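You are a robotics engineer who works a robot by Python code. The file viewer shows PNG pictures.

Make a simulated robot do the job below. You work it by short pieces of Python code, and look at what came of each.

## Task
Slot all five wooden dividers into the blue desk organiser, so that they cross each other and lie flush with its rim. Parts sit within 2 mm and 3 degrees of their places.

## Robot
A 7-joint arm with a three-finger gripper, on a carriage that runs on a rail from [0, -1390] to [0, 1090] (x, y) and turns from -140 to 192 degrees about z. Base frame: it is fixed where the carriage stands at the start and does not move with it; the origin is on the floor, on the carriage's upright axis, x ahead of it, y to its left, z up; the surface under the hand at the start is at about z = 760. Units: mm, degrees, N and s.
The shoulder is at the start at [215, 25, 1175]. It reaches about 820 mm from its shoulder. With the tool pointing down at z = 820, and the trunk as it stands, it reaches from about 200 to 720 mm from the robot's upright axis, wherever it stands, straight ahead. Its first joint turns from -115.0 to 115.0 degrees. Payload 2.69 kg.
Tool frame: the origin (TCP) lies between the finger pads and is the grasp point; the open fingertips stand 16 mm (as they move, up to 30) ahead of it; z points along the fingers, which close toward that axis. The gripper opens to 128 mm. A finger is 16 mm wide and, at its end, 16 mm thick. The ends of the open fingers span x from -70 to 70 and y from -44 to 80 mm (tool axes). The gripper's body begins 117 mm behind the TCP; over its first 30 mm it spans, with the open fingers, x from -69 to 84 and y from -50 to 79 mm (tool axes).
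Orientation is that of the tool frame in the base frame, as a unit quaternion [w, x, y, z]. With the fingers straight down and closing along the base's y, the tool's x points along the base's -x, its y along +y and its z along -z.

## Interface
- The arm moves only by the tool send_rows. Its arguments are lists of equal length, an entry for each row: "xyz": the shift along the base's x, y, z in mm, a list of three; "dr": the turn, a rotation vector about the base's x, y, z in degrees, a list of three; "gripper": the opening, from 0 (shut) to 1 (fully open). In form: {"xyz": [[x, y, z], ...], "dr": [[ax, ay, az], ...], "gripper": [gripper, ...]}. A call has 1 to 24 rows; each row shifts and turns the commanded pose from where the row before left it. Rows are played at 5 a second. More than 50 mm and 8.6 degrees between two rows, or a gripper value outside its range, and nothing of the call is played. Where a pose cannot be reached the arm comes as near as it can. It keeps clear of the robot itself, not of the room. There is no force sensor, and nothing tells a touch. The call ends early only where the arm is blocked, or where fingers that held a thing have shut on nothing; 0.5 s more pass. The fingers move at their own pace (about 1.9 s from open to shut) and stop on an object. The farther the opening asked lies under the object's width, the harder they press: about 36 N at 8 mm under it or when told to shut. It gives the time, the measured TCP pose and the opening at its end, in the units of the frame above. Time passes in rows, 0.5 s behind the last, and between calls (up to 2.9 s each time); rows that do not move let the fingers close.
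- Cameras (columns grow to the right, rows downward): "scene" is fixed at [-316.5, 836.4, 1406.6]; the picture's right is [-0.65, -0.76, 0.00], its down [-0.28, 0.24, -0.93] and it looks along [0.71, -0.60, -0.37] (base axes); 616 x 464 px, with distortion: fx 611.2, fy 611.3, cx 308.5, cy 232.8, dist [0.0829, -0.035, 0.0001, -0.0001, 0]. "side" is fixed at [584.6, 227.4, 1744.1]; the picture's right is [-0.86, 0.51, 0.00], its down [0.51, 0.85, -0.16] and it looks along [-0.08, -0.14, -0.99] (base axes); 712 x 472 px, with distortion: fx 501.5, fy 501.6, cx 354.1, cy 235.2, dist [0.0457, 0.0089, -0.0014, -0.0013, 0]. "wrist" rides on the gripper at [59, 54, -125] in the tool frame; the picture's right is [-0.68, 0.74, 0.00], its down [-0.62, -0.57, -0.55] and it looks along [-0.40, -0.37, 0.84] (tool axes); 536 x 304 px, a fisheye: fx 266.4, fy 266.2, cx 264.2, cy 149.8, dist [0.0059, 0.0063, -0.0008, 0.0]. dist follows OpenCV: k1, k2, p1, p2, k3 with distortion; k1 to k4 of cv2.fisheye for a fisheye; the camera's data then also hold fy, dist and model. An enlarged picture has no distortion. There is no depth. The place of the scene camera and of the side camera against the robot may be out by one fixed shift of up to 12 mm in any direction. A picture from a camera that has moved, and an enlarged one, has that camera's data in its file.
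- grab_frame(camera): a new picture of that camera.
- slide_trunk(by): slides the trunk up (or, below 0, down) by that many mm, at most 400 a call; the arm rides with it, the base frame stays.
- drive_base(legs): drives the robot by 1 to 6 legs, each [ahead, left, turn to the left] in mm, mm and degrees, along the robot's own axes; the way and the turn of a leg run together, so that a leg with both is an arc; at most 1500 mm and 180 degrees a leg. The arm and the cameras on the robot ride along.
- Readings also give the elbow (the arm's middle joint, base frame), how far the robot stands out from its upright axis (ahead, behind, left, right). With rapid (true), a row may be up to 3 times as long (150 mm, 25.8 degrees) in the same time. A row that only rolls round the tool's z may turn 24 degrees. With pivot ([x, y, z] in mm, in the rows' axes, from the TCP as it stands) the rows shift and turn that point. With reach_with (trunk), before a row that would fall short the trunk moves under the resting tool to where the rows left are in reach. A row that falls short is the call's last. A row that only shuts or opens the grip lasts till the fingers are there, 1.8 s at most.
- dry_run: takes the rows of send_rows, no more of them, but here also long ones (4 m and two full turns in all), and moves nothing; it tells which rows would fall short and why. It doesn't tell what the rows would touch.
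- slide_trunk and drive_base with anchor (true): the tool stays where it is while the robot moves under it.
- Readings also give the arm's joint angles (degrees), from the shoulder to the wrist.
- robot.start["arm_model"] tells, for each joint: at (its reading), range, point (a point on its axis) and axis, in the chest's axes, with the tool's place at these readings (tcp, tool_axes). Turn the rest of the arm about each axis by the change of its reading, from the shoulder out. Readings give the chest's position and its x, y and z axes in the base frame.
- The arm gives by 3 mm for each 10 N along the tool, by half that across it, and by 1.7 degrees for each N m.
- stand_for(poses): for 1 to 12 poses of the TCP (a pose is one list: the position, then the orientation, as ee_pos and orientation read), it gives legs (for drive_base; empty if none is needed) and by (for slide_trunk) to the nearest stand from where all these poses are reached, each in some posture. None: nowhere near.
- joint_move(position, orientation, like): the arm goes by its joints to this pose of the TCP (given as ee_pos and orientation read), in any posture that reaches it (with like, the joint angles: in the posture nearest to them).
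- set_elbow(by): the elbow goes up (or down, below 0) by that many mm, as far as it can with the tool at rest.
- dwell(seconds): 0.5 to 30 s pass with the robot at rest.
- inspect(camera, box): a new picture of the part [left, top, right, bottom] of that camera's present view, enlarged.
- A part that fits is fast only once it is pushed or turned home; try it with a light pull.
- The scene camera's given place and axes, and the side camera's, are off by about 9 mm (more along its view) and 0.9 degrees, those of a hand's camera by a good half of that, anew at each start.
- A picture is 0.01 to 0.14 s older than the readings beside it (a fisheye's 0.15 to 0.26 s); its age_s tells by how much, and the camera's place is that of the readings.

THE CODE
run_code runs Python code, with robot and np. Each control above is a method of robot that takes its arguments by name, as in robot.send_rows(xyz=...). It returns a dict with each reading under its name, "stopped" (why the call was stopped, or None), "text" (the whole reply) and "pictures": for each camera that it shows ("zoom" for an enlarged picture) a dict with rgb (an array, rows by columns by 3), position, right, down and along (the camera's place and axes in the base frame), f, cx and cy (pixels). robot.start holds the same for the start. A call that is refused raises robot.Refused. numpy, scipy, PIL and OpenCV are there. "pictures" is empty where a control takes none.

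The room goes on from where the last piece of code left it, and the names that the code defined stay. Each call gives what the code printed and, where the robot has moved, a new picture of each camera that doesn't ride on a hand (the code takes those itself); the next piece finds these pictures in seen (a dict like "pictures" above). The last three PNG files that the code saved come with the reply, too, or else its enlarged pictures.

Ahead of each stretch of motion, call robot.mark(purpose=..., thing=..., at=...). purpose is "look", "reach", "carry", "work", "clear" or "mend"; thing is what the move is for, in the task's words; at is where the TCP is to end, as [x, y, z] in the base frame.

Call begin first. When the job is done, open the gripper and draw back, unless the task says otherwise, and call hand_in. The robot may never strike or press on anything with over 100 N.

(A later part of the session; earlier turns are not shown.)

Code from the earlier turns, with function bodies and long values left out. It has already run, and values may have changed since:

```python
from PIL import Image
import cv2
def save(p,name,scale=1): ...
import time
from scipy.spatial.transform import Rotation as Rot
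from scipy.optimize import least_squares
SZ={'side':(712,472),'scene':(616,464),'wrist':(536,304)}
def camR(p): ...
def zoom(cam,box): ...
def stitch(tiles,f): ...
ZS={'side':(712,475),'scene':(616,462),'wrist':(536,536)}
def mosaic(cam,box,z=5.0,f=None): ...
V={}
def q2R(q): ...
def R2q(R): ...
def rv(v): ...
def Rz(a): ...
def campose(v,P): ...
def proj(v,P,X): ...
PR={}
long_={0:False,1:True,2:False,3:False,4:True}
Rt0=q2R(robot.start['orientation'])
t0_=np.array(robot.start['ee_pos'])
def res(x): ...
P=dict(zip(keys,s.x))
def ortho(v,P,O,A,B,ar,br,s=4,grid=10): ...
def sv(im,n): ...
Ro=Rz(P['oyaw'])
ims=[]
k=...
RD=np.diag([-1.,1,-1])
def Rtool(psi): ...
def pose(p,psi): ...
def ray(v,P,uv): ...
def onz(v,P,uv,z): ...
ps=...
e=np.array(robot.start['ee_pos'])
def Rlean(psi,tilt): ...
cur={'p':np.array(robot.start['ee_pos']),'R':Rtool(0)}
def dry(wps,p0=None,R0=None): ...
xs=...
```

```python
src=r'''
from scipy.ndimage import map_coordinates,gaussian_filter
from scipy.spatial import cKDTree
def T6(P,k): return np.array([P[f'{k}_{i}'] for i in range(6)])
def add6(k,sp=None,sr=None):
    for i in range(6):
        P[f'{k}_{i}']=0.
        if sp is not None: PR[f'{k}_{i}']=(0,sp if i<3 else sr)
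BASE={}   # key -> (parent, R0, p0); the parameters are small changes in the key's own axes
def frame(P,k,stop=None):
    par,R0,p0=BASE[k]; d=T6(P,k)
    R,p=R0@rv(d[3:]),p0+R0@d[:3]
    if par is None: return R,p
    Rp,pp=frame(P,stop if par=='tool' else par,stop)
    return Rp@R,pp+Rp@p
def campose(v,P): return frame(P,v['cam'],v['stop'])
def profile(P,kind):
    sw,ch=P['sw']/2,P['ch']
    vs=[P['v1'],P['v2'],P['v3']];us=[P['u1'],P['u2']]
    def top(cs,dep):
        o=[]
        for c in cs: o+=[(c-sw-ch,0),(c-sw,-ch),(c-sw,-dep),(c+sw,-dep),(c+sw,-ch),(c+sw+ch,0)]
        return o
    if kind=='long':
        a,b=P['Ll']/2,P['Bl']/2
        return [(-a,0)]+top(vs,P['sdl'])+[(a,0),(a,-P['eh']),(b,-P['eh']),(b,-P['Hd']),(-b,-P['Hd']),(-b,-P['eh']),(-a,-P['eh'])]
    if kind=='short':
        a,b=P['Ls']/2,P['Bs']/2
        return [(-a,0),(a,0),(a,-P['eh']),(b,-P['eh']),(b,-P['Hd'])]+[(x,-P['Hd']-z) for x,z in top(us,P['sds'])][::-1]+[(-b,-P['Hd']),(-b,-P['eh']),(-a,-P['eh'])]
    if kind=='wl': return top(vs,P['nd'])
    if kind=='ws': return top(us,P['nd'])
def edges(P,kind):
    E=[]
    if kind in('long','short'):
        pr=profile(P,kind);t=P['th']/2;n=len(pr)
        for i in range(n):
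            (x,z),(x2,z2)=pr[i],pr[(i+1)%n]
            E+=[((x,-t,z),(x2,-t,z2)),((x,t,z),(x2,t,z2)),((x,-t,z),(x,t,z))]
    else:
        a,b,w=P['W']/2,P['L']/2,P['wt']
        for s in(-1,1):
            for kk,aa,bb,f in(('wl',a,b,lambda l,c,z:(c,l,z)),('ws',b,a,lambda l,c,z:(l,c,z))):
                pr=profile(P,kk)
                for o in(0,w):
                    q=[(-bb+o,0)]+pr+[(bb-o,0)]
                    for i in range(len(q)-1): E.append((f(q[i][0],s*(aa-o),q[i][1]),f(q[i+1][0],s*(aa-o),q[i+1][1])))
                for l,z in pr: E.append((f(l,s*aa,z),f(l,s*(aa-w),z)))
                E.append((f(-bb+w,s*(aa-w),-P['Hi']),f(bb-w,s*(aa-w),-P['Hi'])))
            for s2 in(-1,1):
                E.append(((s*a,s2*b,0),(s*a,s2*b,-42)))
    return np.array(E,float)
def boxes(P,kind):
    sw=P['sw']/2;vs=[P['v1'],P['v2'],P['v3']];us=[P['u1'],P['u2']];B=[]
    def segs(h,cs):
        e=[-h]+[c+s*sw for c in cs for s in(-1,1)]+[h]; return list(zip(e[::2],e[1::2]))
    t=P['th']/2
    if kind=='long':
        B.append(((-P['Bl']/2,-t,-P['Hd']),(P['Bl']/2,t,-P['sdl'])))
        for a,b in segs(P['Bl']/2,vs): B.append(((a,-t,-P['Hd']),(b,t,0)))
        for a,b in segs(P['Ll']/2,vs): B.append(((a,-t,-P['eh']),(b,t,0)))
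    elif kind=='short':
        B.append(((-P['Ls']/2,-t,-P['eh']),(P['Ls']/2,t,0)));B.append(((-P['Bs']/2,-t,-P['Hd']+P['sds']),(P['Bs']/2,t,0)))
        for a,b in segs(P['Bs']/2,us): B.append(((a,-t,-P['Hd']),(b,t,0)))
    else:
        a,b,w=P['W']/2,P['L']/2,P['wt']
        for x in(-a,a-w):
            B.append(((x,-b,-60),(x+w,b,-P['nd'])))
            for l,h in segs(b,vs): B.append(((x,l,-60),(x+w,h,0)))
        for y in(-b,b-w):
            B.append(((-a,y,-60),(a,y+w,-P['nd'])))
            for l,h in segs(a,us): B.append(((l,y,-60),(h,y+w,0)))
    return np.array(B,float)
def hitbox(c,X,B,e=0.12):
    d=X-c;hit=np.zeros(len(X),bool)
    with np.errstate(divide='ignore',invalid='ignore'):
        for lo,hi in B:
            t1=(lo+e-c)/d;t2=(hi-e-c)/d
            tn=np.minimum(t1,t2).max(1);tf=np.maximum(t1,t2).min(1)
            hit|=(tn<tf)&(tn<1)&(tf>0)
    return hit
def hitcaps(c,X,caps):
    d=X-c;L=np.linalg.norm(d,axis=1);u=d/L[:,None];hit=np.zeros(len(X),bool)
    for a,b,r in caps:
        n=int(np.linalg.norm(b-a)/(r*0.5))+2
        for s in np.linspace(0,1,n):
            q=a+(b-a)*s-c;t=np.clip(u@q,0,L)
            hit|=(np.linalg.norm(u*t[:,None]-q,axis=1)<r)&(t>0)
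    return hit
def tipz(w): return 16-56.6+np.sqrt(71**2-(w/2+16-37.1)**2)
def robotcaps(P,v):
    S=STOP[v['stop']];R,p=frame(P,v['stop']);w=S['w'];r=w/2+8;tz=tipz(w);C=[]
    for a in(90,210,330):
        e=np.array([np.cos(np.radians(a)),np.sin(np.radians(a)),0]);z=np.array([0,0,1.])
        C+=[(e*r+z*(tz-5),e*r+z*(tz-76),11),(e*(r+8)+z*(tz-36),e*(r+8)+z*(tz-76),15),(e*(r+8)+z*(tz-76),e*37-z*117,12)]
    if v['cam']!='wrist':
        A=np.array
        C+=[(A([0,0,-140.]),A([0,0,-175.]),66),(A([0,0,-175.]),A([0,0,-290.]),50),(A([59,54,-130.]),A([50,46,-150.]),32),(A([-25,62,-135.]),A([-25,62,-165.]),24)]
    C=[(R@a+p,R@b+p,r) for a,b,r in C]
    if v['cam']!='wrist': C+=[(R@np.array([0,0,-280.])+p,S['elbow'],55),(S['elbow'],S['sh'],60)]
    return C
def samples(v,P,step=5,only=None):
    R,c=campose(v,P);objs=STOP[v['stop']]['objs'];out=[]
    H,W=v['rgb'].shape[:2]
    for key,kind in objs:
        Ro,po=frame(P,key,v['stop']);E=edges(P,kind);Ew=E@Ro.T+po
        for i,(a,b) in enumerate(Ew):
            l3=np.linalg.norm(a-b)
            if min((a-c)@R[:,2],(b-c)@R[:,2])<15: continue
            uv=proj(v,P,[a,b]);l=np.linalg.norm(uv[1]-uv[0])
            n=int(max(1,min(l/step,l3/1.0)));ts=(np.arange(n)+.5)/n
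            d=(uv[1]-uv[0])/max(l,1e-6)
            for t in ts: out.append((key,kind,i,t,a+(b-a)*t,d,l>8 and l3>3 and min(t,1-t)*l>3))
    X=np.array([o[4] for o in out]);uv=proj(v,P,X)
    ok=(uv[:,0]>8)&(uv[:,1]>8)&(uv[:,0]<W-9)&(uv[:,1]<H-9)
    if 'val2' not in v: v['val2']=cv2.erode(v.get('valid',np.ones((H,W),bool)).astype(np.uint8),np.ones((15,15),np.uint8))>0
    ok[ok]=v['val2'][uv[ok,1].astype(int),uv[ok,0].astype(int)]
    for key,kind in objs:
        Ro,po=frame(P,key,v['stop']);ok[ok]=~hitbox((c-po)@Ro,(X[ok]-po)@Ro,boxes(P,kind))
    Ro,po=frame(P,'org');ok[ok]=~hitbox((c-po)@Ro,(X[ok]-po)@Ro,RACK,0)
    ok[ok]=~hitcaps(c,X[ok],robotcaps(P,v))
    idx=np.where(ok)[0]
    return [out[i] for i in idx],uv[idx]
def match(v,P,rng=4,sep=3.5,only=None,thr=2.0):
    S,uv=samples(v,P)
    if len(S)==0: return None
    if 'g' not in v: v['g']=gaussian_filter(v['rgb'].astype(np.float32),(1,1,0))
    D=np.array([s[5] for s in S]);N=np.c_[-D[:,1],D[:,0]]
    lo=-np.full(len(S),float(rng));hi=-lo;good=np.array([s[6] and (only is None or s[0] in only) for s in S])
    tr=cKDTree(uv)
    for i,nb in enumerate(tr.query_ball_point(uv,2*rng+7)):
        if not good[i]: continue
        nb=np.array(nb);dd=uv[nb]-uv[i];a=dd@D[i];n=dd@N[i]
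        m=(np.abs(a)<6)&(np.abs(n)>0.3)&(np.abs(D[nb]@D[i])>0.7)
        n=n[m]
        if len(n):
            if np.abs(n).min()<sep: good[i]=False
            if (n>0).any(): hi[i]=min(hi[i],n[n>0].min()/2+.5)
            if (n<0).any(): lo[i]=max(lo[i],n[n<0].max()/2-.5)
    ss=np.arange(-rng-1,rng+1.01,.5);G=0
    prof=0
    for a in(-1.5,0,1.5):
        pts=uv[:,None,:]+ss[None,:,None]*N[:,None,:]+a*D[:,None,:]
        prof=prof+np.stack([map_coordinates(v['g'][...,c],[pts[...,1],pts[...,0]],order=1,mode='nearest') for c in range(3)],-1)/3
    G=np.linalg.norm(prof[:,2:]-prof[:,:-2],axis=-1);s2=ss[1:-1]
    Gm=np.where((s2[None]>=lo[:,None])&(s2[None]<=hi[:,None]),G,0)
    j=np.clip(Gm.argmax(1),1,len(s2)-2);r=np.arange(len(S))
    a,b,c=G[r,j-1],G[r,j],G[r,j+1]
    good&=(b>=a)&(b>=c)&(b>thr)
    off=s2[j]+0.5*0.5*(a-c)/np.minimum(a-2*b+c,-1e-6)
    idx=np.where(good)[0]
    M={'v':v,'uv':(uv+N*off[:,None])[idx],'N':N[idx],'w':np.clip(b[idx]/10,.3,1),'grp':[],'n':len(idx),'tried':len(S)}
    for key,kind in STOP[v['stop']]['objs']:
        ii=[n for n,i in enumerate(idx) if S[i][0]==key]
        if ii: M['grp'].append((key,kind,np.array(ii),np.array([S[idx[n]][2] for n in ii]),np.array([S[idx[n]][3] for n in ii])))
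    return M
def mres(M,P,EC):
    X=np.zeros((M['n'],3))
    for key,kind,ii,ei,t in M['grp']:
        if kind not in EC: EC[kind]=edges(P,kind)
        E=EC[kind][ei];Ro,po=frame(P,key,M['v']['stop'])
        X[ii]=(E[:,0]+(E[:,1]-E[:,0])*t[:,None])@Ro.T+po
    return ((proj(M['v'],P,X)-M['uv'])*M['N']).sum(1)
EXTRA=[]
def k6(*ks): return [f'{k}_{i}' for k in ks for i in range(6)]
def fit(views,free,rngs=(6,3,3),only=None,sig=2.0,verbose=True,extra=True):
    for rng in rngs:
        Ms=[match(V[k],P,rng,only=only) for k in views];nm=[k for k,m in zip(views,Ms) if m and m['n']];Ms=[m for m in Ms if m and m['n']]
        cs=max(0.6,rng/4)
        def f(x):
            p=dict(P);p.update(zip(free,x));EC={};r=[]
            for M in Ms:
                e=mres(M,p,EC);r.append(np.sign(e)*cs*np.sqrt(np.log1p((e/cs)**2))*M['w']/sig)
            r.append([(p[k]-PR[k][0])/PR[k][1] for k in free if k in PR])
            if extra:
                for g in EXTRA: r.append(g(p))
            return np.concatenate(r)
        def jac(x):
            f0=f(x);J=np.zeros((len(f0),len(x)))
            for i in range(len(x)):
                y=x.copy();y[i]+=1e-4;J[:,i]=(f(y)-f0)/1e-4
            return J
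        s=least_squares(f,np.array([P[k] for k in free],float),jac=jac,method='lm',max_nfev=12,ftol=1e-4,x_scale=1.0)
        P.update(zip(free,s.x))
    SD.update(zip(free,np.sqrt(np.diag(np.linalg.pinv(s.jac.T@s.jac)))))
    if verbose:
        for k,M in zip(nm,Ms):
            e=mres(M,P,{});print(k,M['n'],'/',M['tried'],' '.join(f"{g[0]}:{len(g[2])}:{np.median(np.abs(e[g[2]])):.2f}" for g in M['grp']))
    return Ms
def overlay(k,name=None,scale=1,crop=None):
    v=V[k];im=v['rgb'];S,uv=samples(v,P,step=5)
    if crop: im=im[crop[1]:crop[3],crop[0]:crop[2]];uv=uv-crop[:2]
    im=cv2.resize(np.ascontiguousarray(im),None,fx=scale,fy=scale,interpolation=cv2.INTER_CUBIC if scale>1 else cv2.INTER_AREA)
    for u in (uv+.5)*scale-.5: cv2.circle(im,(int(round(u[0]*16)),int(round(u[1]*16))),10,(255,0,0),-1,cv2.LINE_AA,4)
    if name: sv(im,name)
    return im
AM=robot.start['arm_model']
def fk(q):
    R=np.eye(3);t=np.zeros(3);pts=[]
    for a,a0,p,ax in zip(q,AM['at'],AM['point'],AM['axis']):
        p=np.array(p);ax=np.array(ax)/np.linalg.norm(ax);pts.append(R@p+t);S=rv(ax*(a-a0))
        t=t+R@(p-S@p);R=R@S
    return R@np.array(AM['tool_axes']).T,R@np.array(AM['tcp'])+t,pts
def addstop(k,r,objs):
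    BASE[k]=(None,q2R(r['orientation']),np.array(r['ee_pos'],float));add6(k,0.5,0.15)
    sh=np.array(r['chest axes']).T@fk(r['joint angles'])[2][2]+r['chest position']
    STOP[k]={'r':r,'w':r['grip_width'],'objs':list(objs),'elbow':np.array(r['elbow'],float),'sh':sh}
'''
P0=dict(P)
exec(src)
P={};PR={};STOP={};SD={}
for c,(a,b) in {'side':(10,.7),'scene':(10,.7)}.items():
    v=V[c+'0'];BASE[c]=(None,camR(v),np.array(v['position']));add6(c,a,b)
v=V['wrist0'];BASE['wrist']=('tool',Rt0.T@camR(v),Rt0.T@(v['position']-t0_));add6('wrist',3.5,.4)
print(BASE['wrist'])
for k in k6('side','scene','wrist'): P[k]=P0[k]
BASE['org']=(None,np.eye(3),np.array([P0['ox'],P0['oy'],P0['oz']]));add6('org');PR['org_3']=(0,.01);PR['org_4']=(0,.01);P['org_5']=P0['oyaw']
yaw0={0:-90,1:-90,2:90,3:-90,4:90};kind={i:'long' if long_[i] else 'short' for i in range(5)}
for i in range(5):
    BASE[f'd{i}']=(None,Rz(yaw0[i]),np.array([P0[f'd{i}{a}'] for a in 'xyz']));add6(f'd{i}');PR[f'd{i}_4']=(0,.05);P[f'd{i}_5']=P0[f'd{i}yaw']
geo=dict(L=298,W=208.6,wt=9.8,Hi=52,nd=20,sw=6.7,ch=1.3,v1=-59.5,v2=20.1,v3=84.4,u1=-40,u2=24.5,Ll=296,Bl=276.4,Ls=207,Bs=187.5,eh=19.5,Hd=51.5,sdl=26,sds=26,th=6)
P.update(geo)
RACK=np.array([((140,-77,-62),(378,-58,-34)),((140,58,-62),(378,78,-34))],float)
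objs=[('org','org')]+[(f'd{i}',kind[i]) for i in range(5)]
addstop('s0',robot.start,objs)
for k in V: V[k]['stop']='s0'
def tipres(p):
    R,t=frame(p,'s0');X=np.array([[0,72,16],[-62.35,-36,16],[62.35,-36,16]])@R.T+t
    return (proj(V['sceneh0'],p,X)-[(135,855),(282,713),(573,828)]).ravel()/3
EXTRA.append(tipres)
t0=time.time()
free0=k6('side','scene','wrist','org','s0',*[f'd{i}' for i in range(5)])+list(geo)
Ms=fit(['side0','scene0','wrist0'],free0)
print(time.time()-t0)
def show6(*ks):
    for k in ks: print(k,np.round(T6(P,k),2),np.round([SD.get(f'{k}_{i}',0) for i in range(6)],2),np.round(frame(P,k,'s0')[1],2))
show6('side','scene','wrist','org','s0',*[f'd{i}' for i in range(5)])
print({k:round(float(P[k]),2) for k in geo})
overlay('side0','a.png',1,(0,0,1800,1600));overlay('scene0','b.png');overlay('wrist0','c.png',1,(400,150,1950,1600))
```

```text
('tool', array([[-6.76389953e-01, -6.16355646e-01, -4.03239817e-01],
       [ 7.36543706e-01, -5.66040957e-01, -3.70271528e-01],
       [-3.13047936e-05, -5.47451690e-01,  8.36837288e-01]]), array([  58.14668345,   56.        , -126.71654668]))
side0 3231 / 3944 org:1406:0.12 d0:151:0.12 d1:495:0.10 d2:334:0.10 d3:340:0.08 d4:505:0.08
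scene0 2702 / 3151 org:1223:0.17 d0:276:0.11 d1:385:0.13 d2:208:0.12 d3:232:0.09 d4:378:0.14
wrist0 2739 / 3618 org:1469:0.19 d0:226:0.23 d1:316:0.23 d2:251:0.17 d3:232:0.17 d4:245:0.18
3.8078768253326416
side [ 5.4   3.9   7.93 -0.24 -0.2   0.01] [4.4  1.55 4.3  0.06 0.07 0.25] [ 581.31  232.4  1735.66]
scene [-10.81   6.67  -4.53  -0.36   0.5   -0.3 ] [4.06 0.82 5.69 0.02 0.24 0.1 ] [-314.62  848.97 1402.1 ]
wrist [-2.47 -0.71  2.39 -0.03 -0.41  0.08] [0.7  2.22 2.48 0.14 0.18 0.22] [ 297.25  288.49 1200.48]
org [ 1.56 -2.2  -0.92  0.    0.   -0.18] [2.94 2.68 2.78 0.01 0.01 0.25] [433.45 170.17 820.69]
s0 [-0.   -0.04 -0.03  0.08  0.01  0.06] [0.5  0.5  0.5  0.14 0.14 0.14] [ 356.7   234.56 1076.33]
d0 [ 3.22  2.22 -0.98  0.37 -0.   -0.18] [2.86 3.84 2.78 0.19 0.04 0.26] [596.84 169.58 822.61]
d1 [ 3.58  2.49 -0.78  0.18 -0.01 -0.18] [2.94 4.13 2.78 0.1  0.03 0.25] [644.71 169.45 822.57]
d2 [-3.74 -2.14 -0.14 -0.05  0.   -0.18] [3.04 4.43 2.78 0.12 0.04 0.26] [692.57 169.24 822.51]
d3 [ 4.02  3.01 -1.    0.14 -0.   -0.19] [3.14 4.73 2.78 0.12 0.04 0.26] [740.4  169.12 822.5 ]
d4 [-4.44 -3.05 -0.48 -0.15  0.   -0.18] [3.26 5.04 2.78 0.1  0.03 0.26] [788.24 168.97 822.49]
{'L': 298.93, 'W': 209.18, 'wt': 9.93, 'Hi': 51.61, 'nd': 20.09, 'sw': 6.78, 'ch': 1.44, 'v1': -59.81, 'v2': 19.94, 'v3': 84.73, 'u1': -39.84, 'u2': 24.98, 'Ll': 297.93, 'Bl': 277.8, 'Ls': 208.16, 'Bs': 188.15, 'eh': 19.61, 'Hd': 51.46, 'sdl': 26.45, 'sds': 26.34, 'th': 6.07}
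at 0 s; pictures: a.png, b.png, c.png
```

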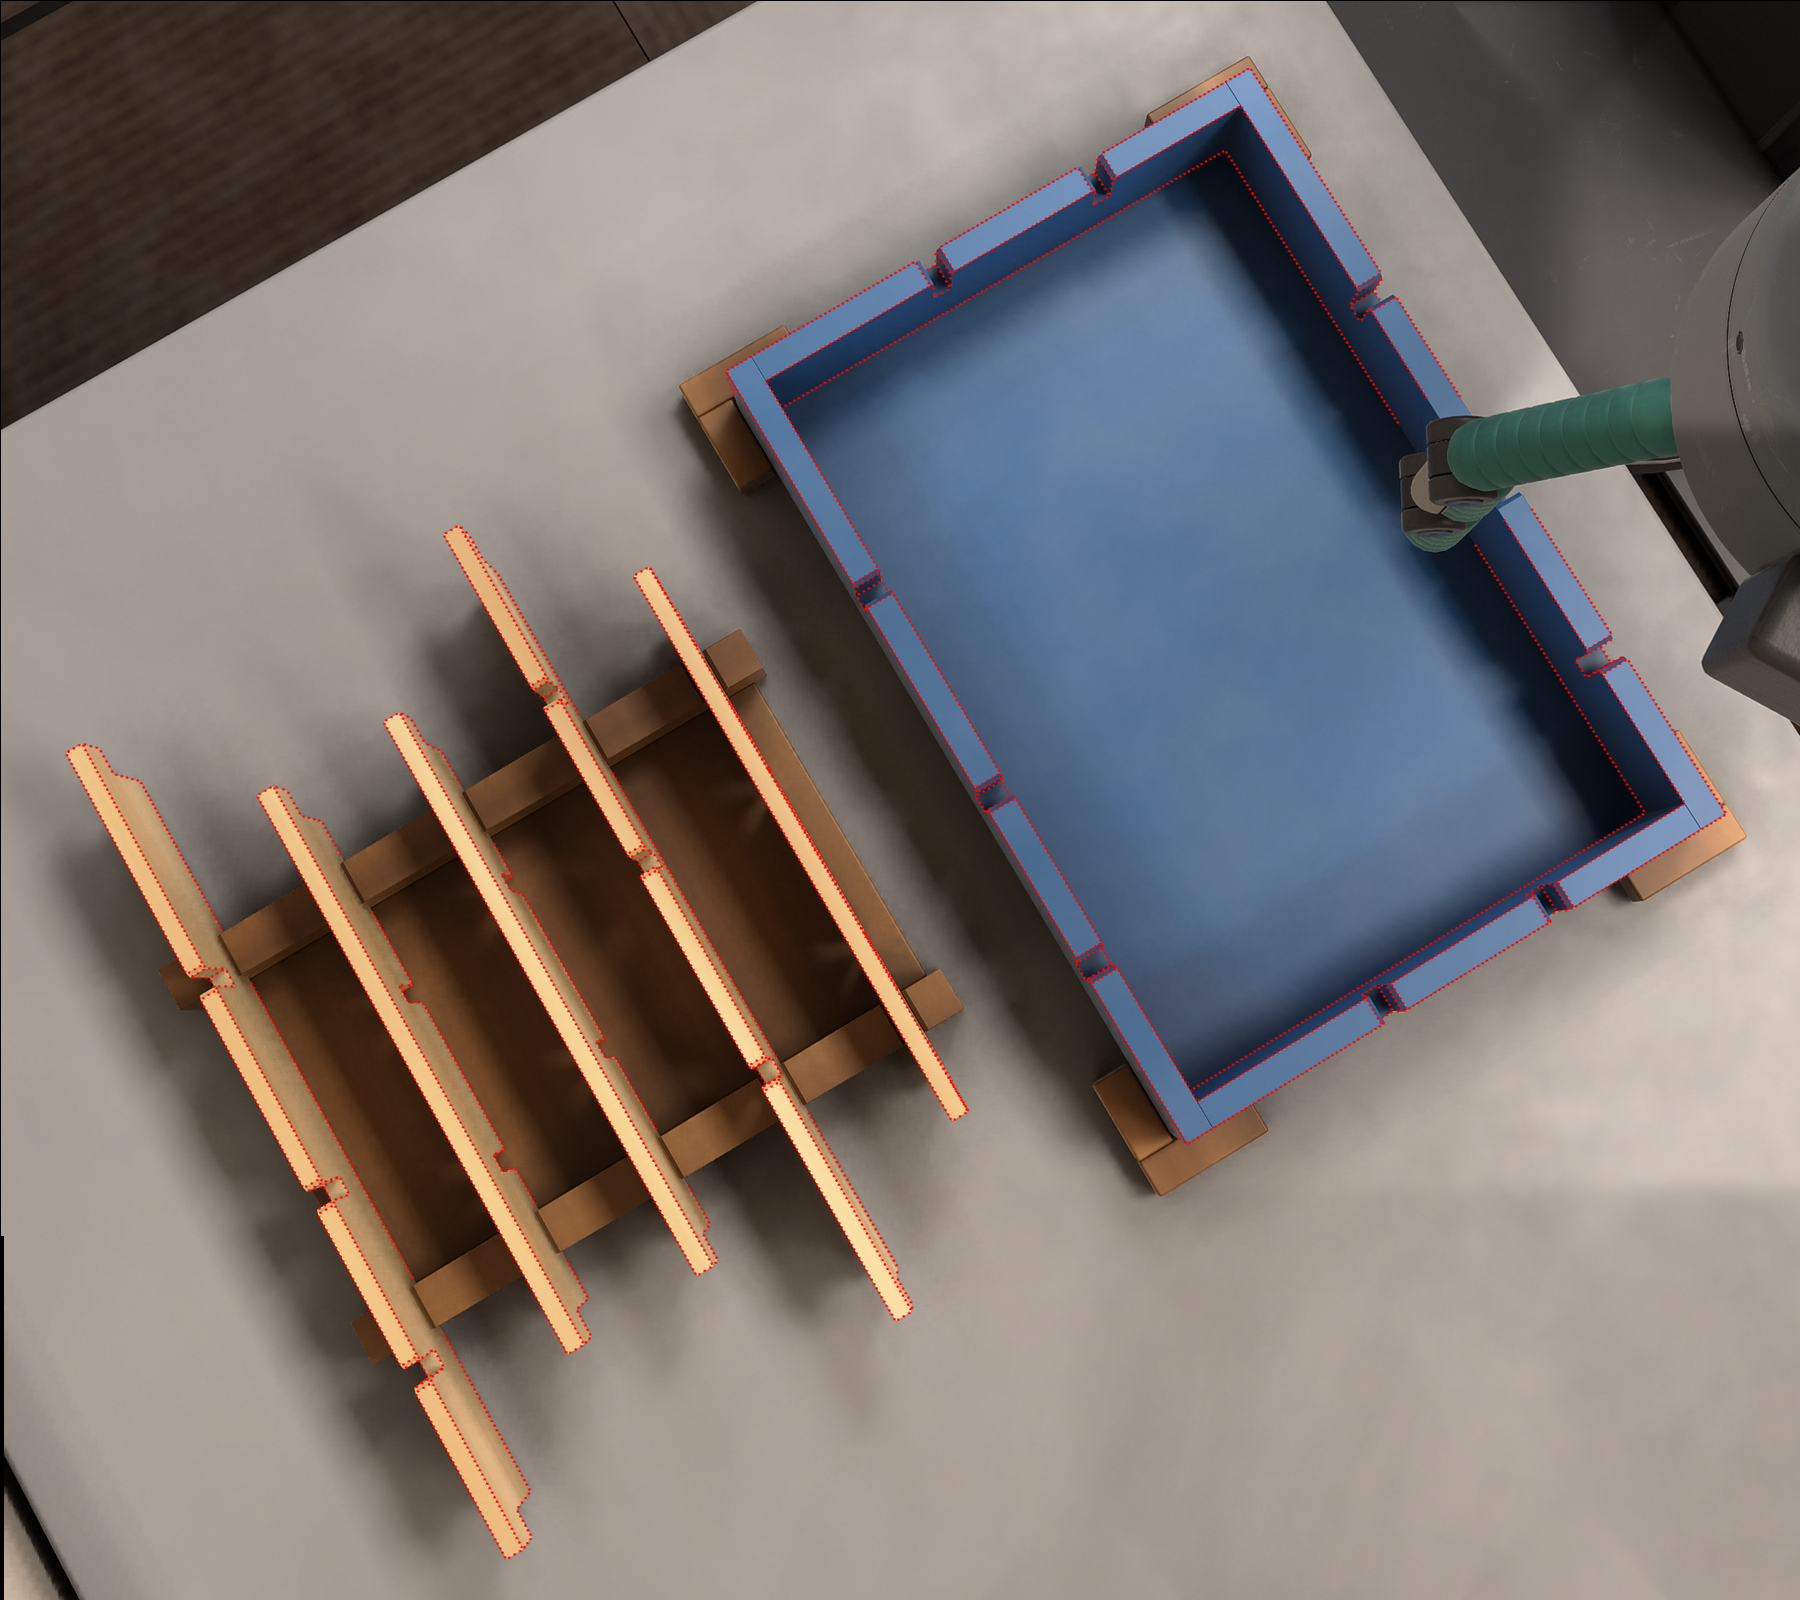

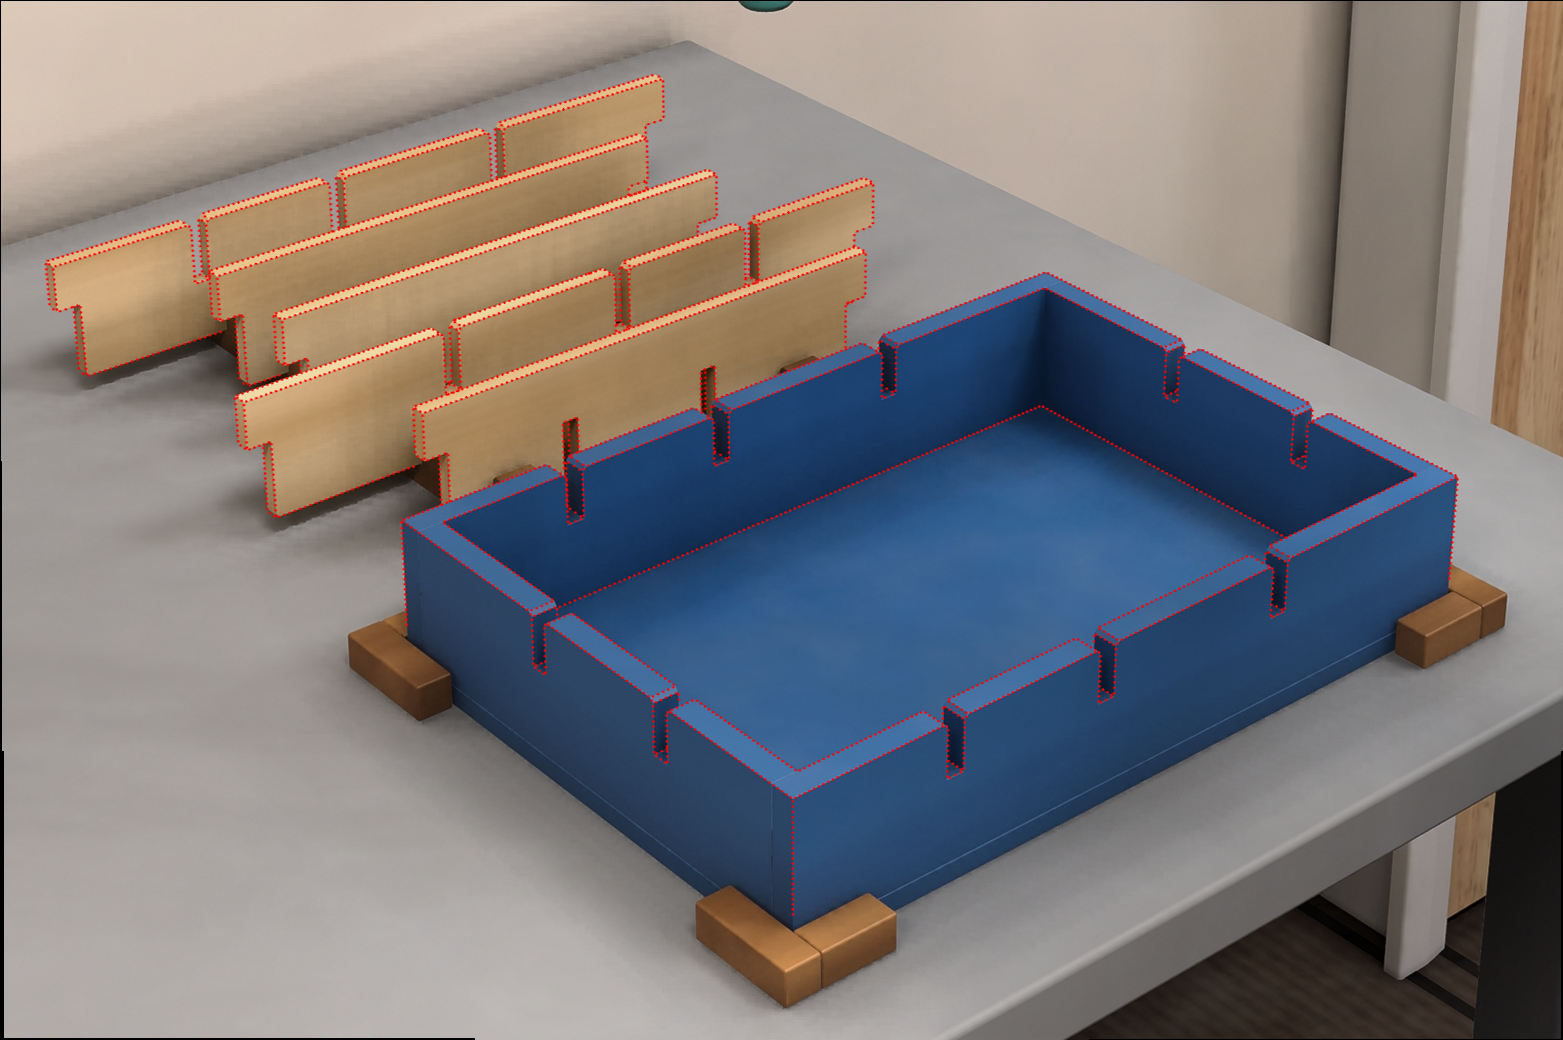

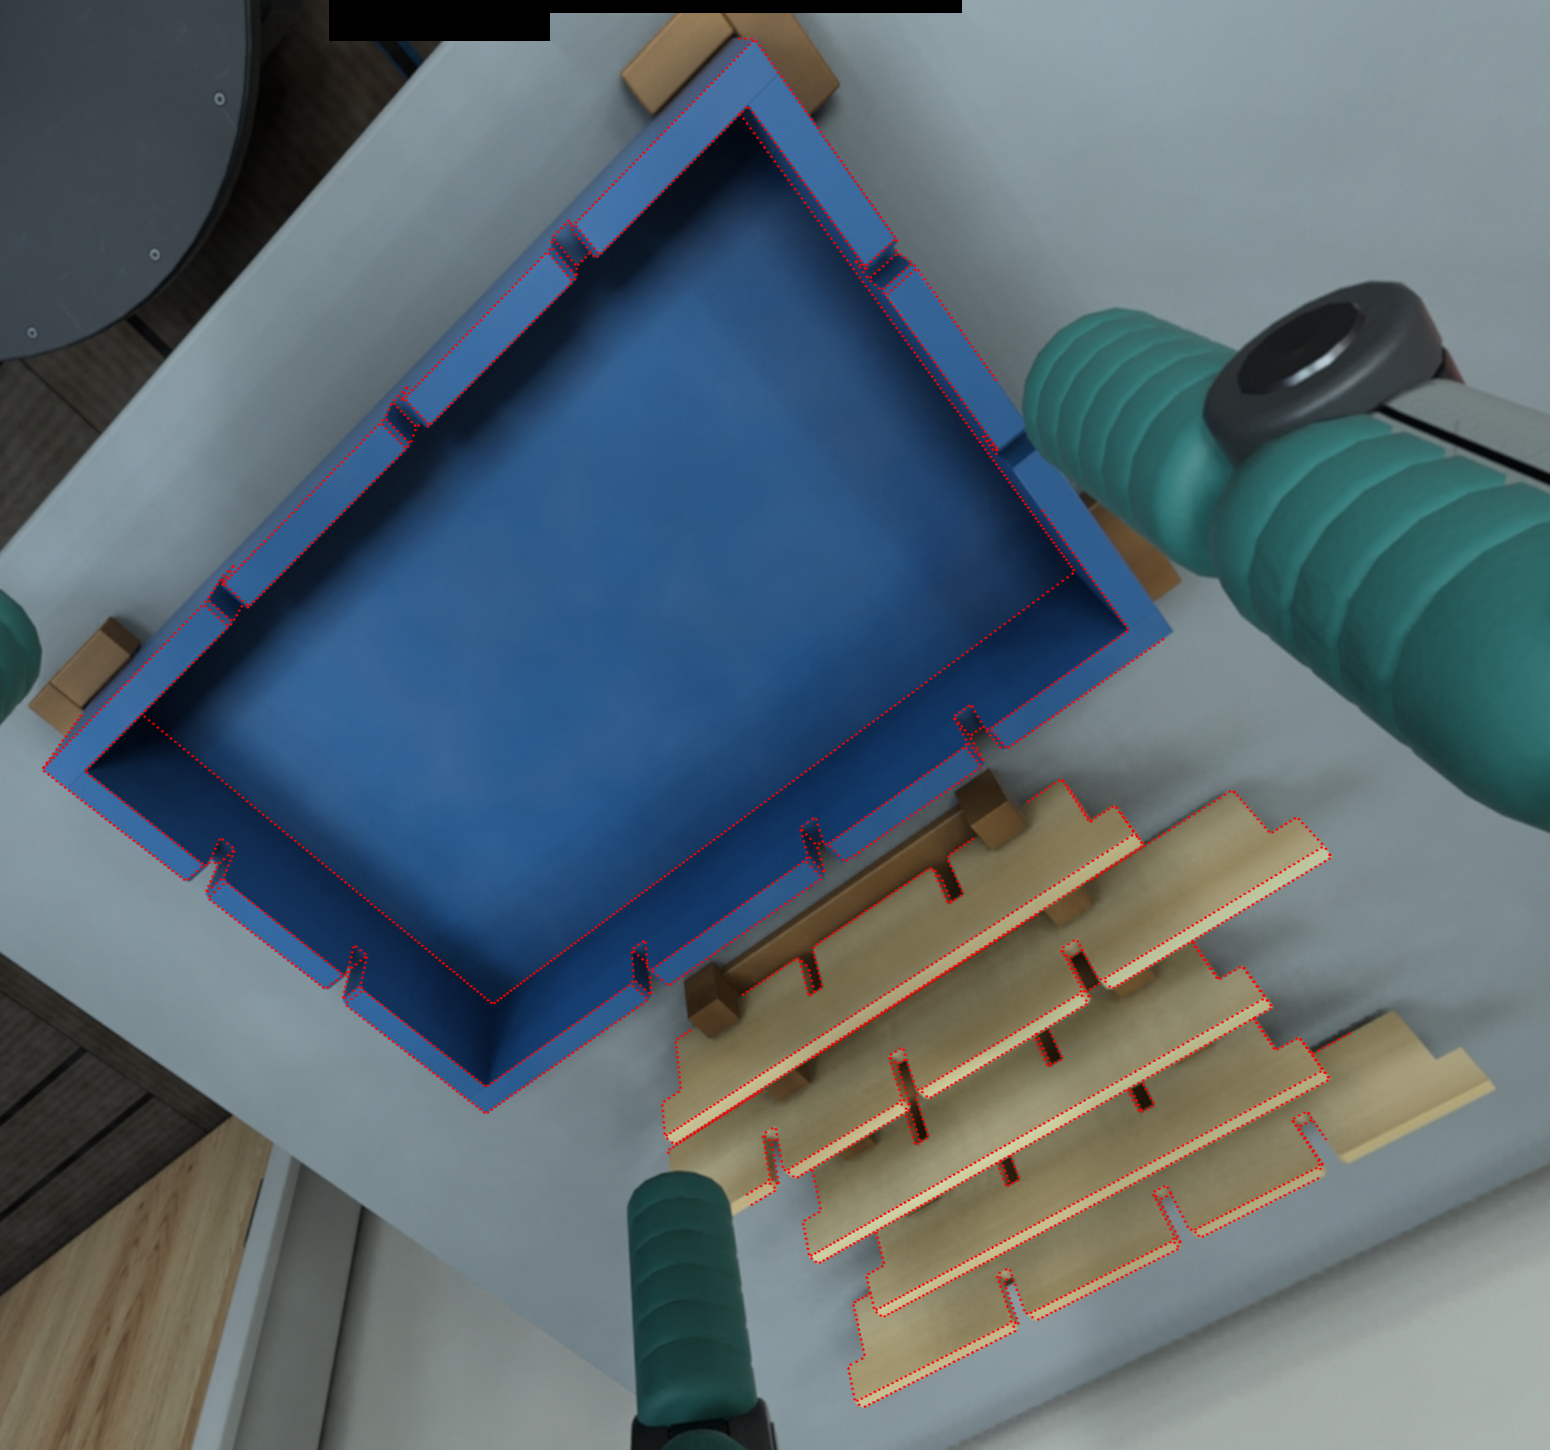

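```python
PR['L']=(300,.3)
Ms=fit(['side0','scene0','wrist0'],free0,rngs=(3,3))
show6('side','scene','wrist','org','s0',*[f'd{i}' for i in range(5)])
print({k:round(float(P[k]),2) for k in geo})
RAW={k:robot.start['pictures'][k] for k in ('side','scene','wrist')}
def rawpx(cam,X,stop):
    R,c=frame(P,cam,stop);Y=(np.atleast_2d(X)-c)@R;p=RAW[cam];d=p['dist']
    if cam=='wrist':
        r=np.hypot(Y[:,0],Y[:,1]);th=np.arctan2(r,Y[:,2]);s=th*(1+d[0]*th**2+d[1]*th**4+d[2]*th**6)/r
    else:
        r2=(Y[:,0]**2+Y[:,1]**2)/Y[:,2]**2;s=(1+d[0]*r2+d[1]*r2**2)/Y[:,2]
    return np.c_[p['f']*Y[:,0]*s+p['cx'],p['f']*Y[:,1]*s+p['cy']]
def zoomat(cam,X,stop,z=6):
    u=rawpx(cam,X,stop)[0];w,h=np.array(ZS[cam])/z/2;W,H=SZ[cam]
    u=[np.clip(u[0],w,W-w),np.clip(u[1],h,H-h)]
    v=zoom(cam,[u[0]-w,u[1]-h,u[0]+w,u[1]+h]);v=dict(v);v.update(cam=cam,stop=stop);return v
R0_,p0_=frame(P,'d0');R1_,p1_=frame(P,'d1')
a=zoomat('side',p0_+[10,68,-37],'s0',10)
b=zoomat('scene',p1_+[0,135,-35],'s0',14)
save(a,'a.png',2);save(b,'b.png',2)
sv(ortho(V['side0'],P,p0_+[0,0,-37.5],[1,0,0],[0,1,0],(-30,230),(-90,90),s=5),'c.png')
```

```text
side0 3235 / 3946 org:1407:0.12 d0:152:0.12 d1:496:0.10 d2:335:0.10 d3:340:0.08 d4:505:0.08
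scene0 2702 / 3151 org:1223:0.17 d0:276:0.11 d1:385:0.13 d2:208:0.12 d3:232:0.09 d4:378:0.14
wrist0 2751 / 3632 org:1481:0.19 d0:228:0.23 d1:314:0.23 d2:251:0.17 d3:232:0.17 d4:245:0.18
side [ 3.79  3.79  5.93 -0.24 -0.2   0.01] [2.97 1.54 1.44 0.06 0.07 0.25] [ 582.79  231.75 1737.64]
scene [-10.87   6.74  -6.89  -0.36   0.5   -0.3 ] [4.07 0.81 3.07 0.02 0.23 0.1 ] [-316.26  850.45 1402.92]
wrist [-2.47 -0.07  2.66 -0.03 -0.41  0.08] [0.7  1.81 2.42 0.14 0.18 0.22] [ 297.75  288.03 1200.6 ]
org [ 2.54 -3.08 -2.13  0.    0.   -0.18] [2.17 2.01 1.3  0.01 0.01 0.25] [434.43 169.29 819.48]
s0 [-0.   -0.04 -0.02  0.08  0.01  0.06] [0.5  0.5  0.5  0.14 0.14 0.14] [ 356.7   234.56 1076.32]
d0 [ 4.1   3.77 -2.19  0.37 -0.   -0.18] [2.25 2.2  1.3  0.19 0.04 0.26] [598.39 168.7  821.4 ]
d1 [ 4.45  4.21 -1.99  0.18 -0.01 -0.18] [2.36 2.21 1.3  0.1  0.03 0.25] [646.43 168.57 821.36]
d2 [-4.62 -4.03 -1.35 -0.05  0.   -0.17] [2.48 2.22 1.3  0.12 0.04 0.26] [694.46 168.36 821.3 ]
d3 [ 4.9   5.07 -2.21  0.14 -0.   -0.18] [2.62 2.23 1.31 0.12 0.04 0.26] [742.45 168.24 821.29]
d4 [-5.32 -5.27 -1.69 -0.15  0.   -0.18] [2.76 2.25 1.31 0.1  0.03 0.25] [790.46 168.09 821.28]
{'L': 299.98, 'W': 209.91, 'wt': 9.96, 'Hi': 51.79, 'nd': 20.17, 'sw': 6.81, 'ch': 1.45, 'v1': -60.02, 'v2': 20.01, 'v3': 85.03, 'u1': -39.98, 'u2': 25.07, 'Ll': 298.97, 'Bl': 278.77, 'Ls': 208.89, 'Bs': 188.81, 'eh': 19.68, 'Hd': 51.64, 'sdl': 26.54, 'sds': 26.43, 'th': 6.1}
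at 0 s; pictures: a.png, b.png, c.png
```

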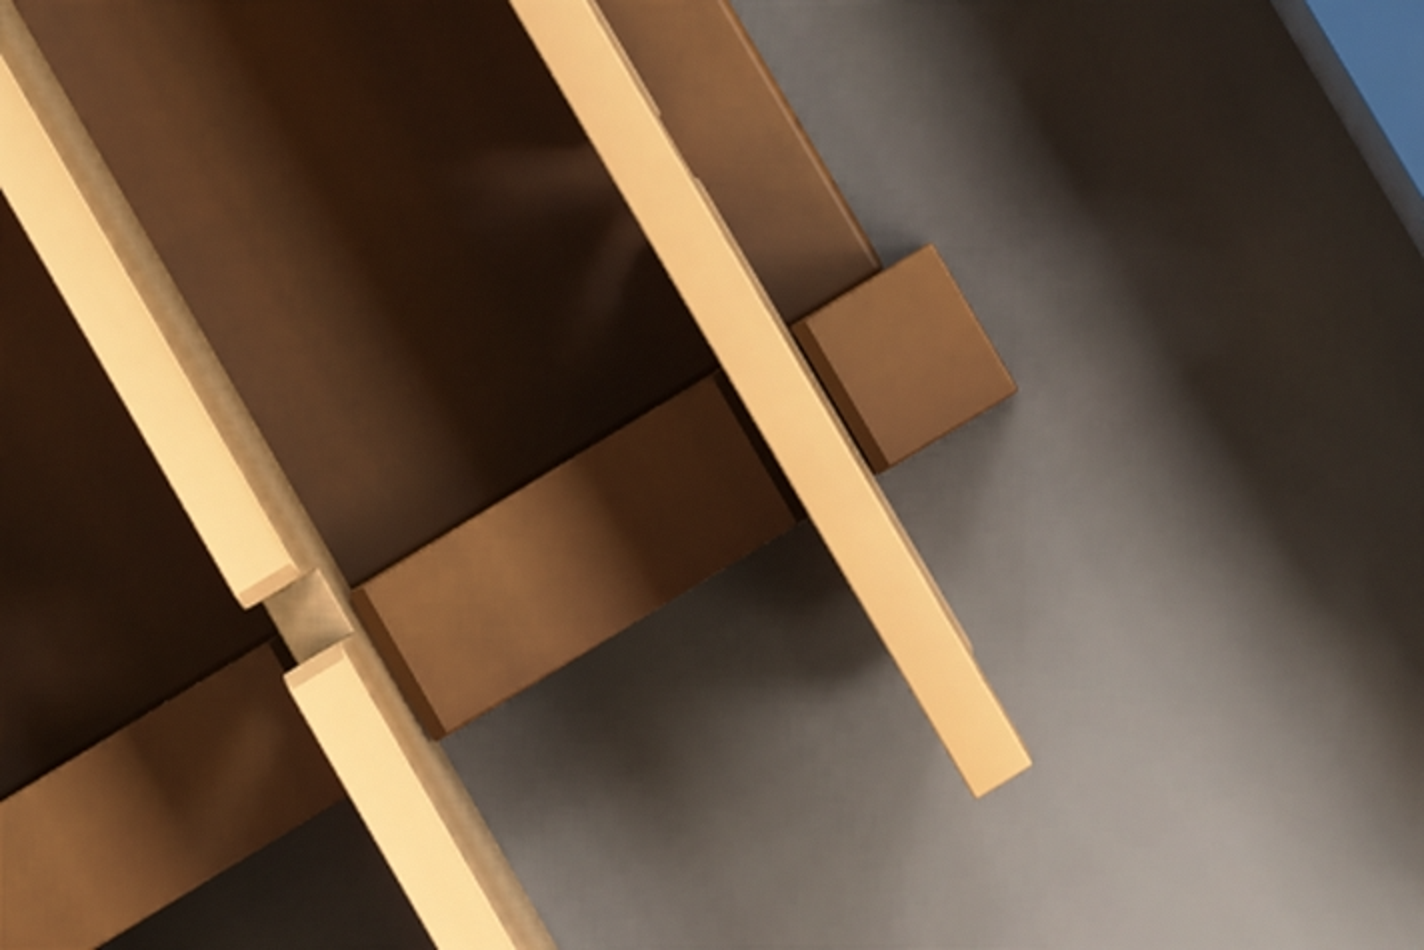

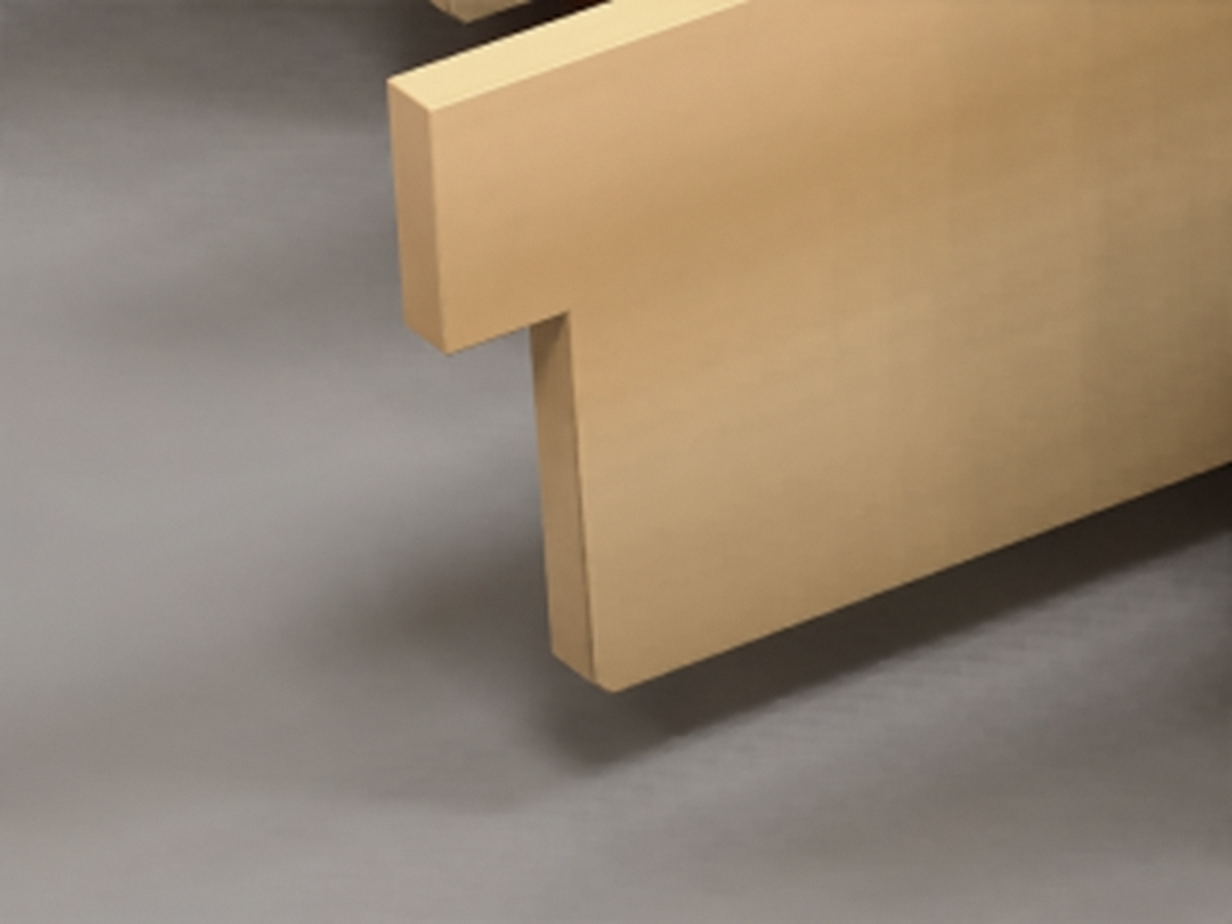

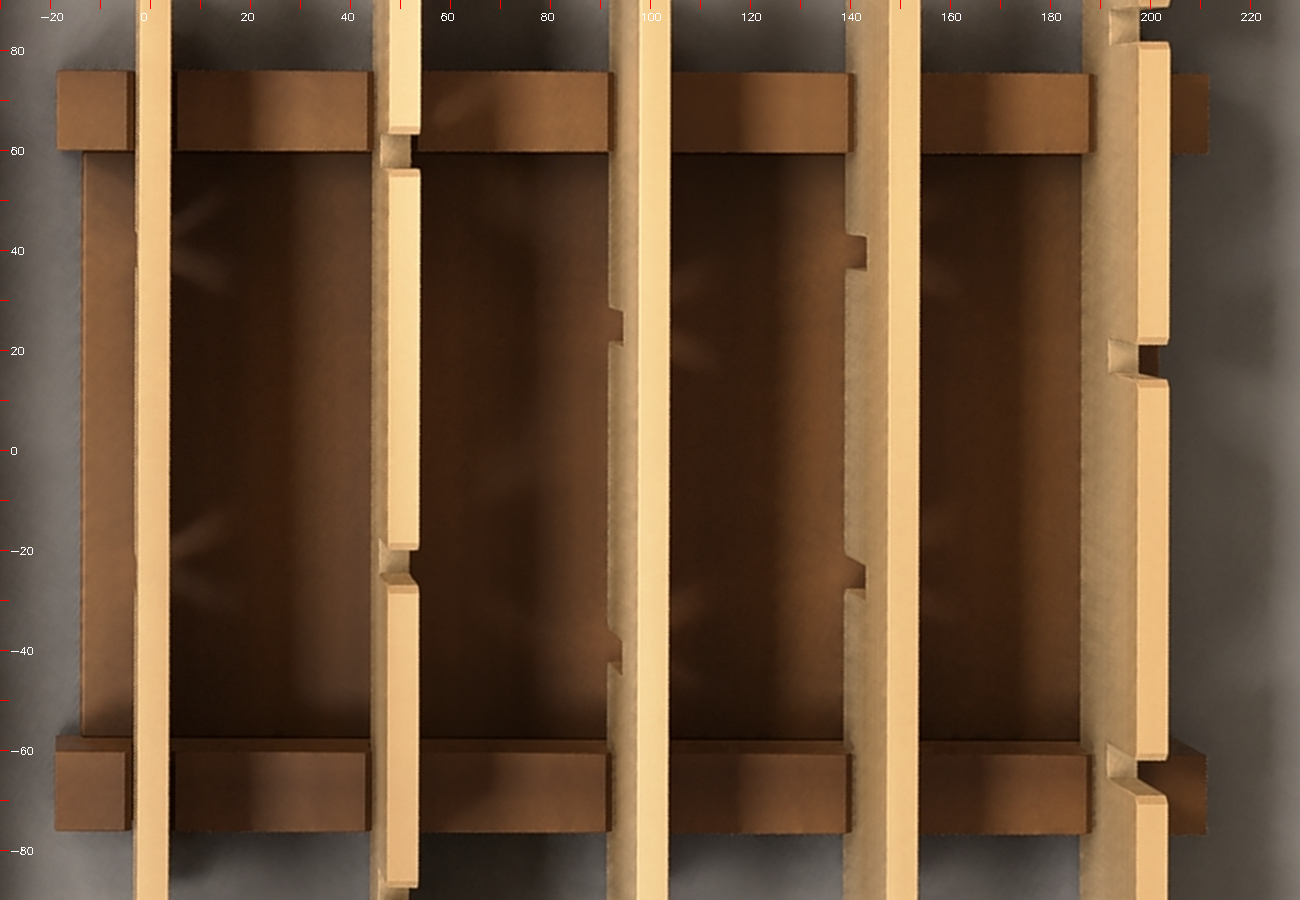

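```python
def emu(wps,yc=140,dz=-70):
    return dry([(np.array(p)-[0,yc,dz],R) for p,R in wps])
pre=[([356.7,234.6,1006],Rtool(0))]
A=[([777,164,865],Rlean(30,8.5)),([778,164,832],Rlean(30,8.5)),([765,164,905],Rlean(30,8.5)),([459,165,890],Rtool(30)),([459,165,830],Rtool(30)),([459,165,870],Rtool(30))]
for a,b in((30,210),(30,-150),(-30,150),(-90,90)):
    B=[([643,172,870],Rtool(a)),([643,172,830],Rtool(a)),([643,172,900],Rtool(a)),([520,170,900],Rtool((a+b)/2)),([398,165,890],Rtool(b)),([398,165,830],Rtool(b)),([398,165,870],Rtool(b))]
    C=[([698,160,870],Rtool(b)),([698,160,830],Rtool(b)),([698,160,900],Rtool(b)),([427,189,890],Rtool(b-90)),([427,189,830],Rtool(b-90))]
    print(a,b,emu(pre+A+B+C))
for y in(109,189,254):
    print(y,emu(pre+[([736,175,865],Rlean(30,2)),([737,175,830],Rlean(30,2)),([730,175,900],Rlean(30,2)),([427,y,890],Rtool(120)),([427,y,830],Rtool(120)),([427,y,870],Rtool(120)),([595,175,870],Rtool(30)),([595,175,830],Rtool(30))]))
src2=r'''
FING={}
def fingermatch(k,rng=14):
    v=V[k];S=STOP[v['stop']];Rt,pt=frame(P,v['stop']);R,c=campose(v,P);cl=(c-pt)@Rt
    out=[];rgb=gaussian_filter(v['rgb'].astype(np.float32),(1,1,0));H,W=rgb.shape[:2]
    tz=tipz(S['w'])
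    for fi,a in enumerate((90,210,330)):
        kr=f"{v['stop']}_r"
        if kr not in P: P[kr]=S['w']/2+8;PR[kr]=(P[kr],0.5)
        e=np.array([np.cos(np.radians(a)),np.sin(np.radians(a)),0])*P[kr];d=e-cl;d[2]=0;dist=np.linalg.norm(d);d/=dist
        n=np.array([-d[1],d[0],0]);sn=P['rho']/dist
        for s in(-1,1):
            for z in np.arange(tz-17,tz-2.9,1.):
                X=e+[0,0,z]+P['rho']*(s*n*np.sqrt(1-sn*sn)-d*sn)
                u=proj(v,P,np.array([X,X+[0,0,1],X+s*n])@Rt.T+pt)
                if not(20<u[0,0]<W-20 and 20<u[0,1]<H-20): continue
                D=u[1]-u[0];D/=np.linalg.norm(D);N=np.array([-D[1],D[0]]);N*=np.sign(N@(u[2]-u[0]))
                ss=np.arange(-rng-4,rng+4.1,.5);pts=u[0]+ss[:,None]*N
                pf=np.stack([map_coordinates(rgb[...,i],[pts[:,1],pts[:,0]],order=1) for i in range(3)],-1)
                gr=(pf[:,1]>pf[:,0]*1.3)&(pf[:,1]>pf[:,2]*0.9)
                G=np.r_[0,np.linalg.norm(pf[2:]-pf[:-2],axis=1),0]
                js=[j for j in range(8,len(ss)-8) if gr[j-8] and not gr[j+8]]
                if not js: continue
                j=max(js,key=lambda j:G[j]);out.append((fi,s,*pts[j]))
    FING[k]=np.array(out);return FING[k]
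def fingres1(p,k):
    F=FING[k];v=V[k]
    if len(F)==0: return np.zeros(0)
    Rt,pt=frame(p,v['stop']);R,c=campose(v,p);cl=(c-pt)@Rt
    d=np.c_[(F[:,2]-v['cx'])/v['f'],(F[:,3]-v['cy'])/v['f'],np.ones(len(F))]@R.T@Rt;d=d[:,:2];d/=np.linalg.norm(d,axis=1)[:,None]
    a=np.radians(90+120*F[:,0]);e=np.c_[np.cos(a),np.sin(a)]*p[v['stop']+'_r']-cl[:2]
    return -(d[:,0]*e[:,1]-d[:,1]*e[:,0])*F[:,1]-p['rho']
def fingres(p):
    e=np.concatenate([fingres1(p,k) for k in FING]);return np.sign(e)*.3*np.sqrt(np.log1p((e/.3)**2))/0.6
'''
exec(src2)
P['rho']=8.;PR['rho']=(8,.5)
for k in('wrist0','sceneh0','side0'):
    F=fingermatch(k);e=fingres1(P,k)
    print(k,[(f,s,int(((F[:,0]==f)&(F[:,1]==s)).sum()),round(float(np.median(e[(F[:,0]==f)&(F[:,1]==s)])),2)) for f in range(3) for s in(-1,1) if ((F[:,0]==f)&(F[:,1]==s)).any()])
EXTRA.append(fingres)
free0+=['rho','s0_r']
Ms=fit(['side0','scene0','wrist0'],free0,rngs=(3,3))
show6('side','scene','wrist','org','s0','d4');print(P['rho'],P['s0_r'])
for k in FING:
    F=FING[k];e=fingres1(P,k)
    print(k,[(f,s,round(float(np.median(e[(F[:,0]==f)&(F[:,1]==s)])),2)) for f in range(3) for s in(-1,1) if ((F[:,0]==f)&(F[:,1]==s)).any()])
```

```text
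30 210 would fall short: row 12, 13, 14, 15, 16, 17, 18 (row 12: joint 7 at its end (1 is at the shoulder); short by 20.0 mm and 15.0 degrees; another posture of the arm reaches the last pose; with reach_with the robot looks for a place from which the rows are in reach)
30 -150 would fall short: row 18, 19 (row 18: the arm would meet the robot's body; short by 90.0 mm and 30.0 degrees; another posture of the arm reaches the last pose; with reach_with the robot looks for a place from which the rows are in reach)
-30 150 every row is in reach
-90 90 every row is in reach
109 every row is in reach
189 every row is in reach
254 every row is in reach
wrist0 [(0, -1, 15, 0.08), (0, 1, 15, -0.05), (1, -1, 15, -0.37), (1, 1, 15, 0.07), (2, -1, 15, -0.37), (2, 1, 15, 0.28)]
sceneh0 [(0, -1, 15, 0.28), (0, 1, 15, -0.55), (1, -1, 15, -0.15), (1, 1, 15, -0.15), (2, -1, 15, -0.14), (2, 1, 15, 0.0)]
side0 [(0, -1, 15, -0.12), (0, 1, 10, -0.06), (1, 1, 15, 0.85)]
side0 3235 / 3946 org:1407:0.12 d0:152:0.14 d1:496:0.10 d2:335:0.09 d3:340:0.08 d4:505:0.08
scene0 2702 / 3152 org:1223:0.17 d0:276:0.12 d1:385:0.13 d2:208:0.12 d3:232:0.09 d4:378:0.15
wrist0 2753 / 3635 org:1481:0.20 d0:229:0.23 d1:315:0.23 d2:250:0.16 d3:232:0.18 d4:246:0.19
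side [ 3.64  4.36  5.97 -0.22 -0.2  -0.1 ] [1.15 0.97 1.01 0.04 0.06 0.15] [ 583.21  232.15 1737.52]
scene [-8.95  6.82 -6.7  -0.36  0.4  -0.33] [2.44 0.8  1.15 0.02 0.14 0.06] [-317.39  848.89 1402.77]
wrist [-2.57 -0.07  2.74 -0.04 -0.35 -0.03] [0.37 0.49 0.51 0.14 0.12 0.09] [ 297.72  287.98 1200.52]
org [ 2.72 -3.05 -2.13  0.    0.   -0.08] [0.56 0.57 0.77 0.01 0.01 0.15] [434.61 169.32 819.48]
s0 [-0.   -0.03 -0.03  0.09  0.01  0.09] [0.5  0.5  0.5  0.13 0.13 0.14] [ 356.7   234.57 1076.33]
d4 [-4.62 -5.39 -1.64 -0.12  0.   -0.07] [1.26 0.71 0.8  0.1  0.03 0.15] [790.58 168.8  821.33]
7.89937209760358 72.12579340501003
wrist0 [(0, -1, 0.06), (0, 1, 0.21), (1, -1, -0.07), (1, 1, -0.0), (2, -1, 0.03), (2, 1, 0.08)]
sceneh0 [(0, -1, 0.01), (0, 1, -0.09), (1, -1, -0.03), (1, 1, -0.08), (2, -1, 0.0), (2, 1, 0.05)]
side0 [(0, -1, 0.24), (0, 1, -0.22), (1, 1, 1.08)]
at 0 s; pictures: scene, side
```

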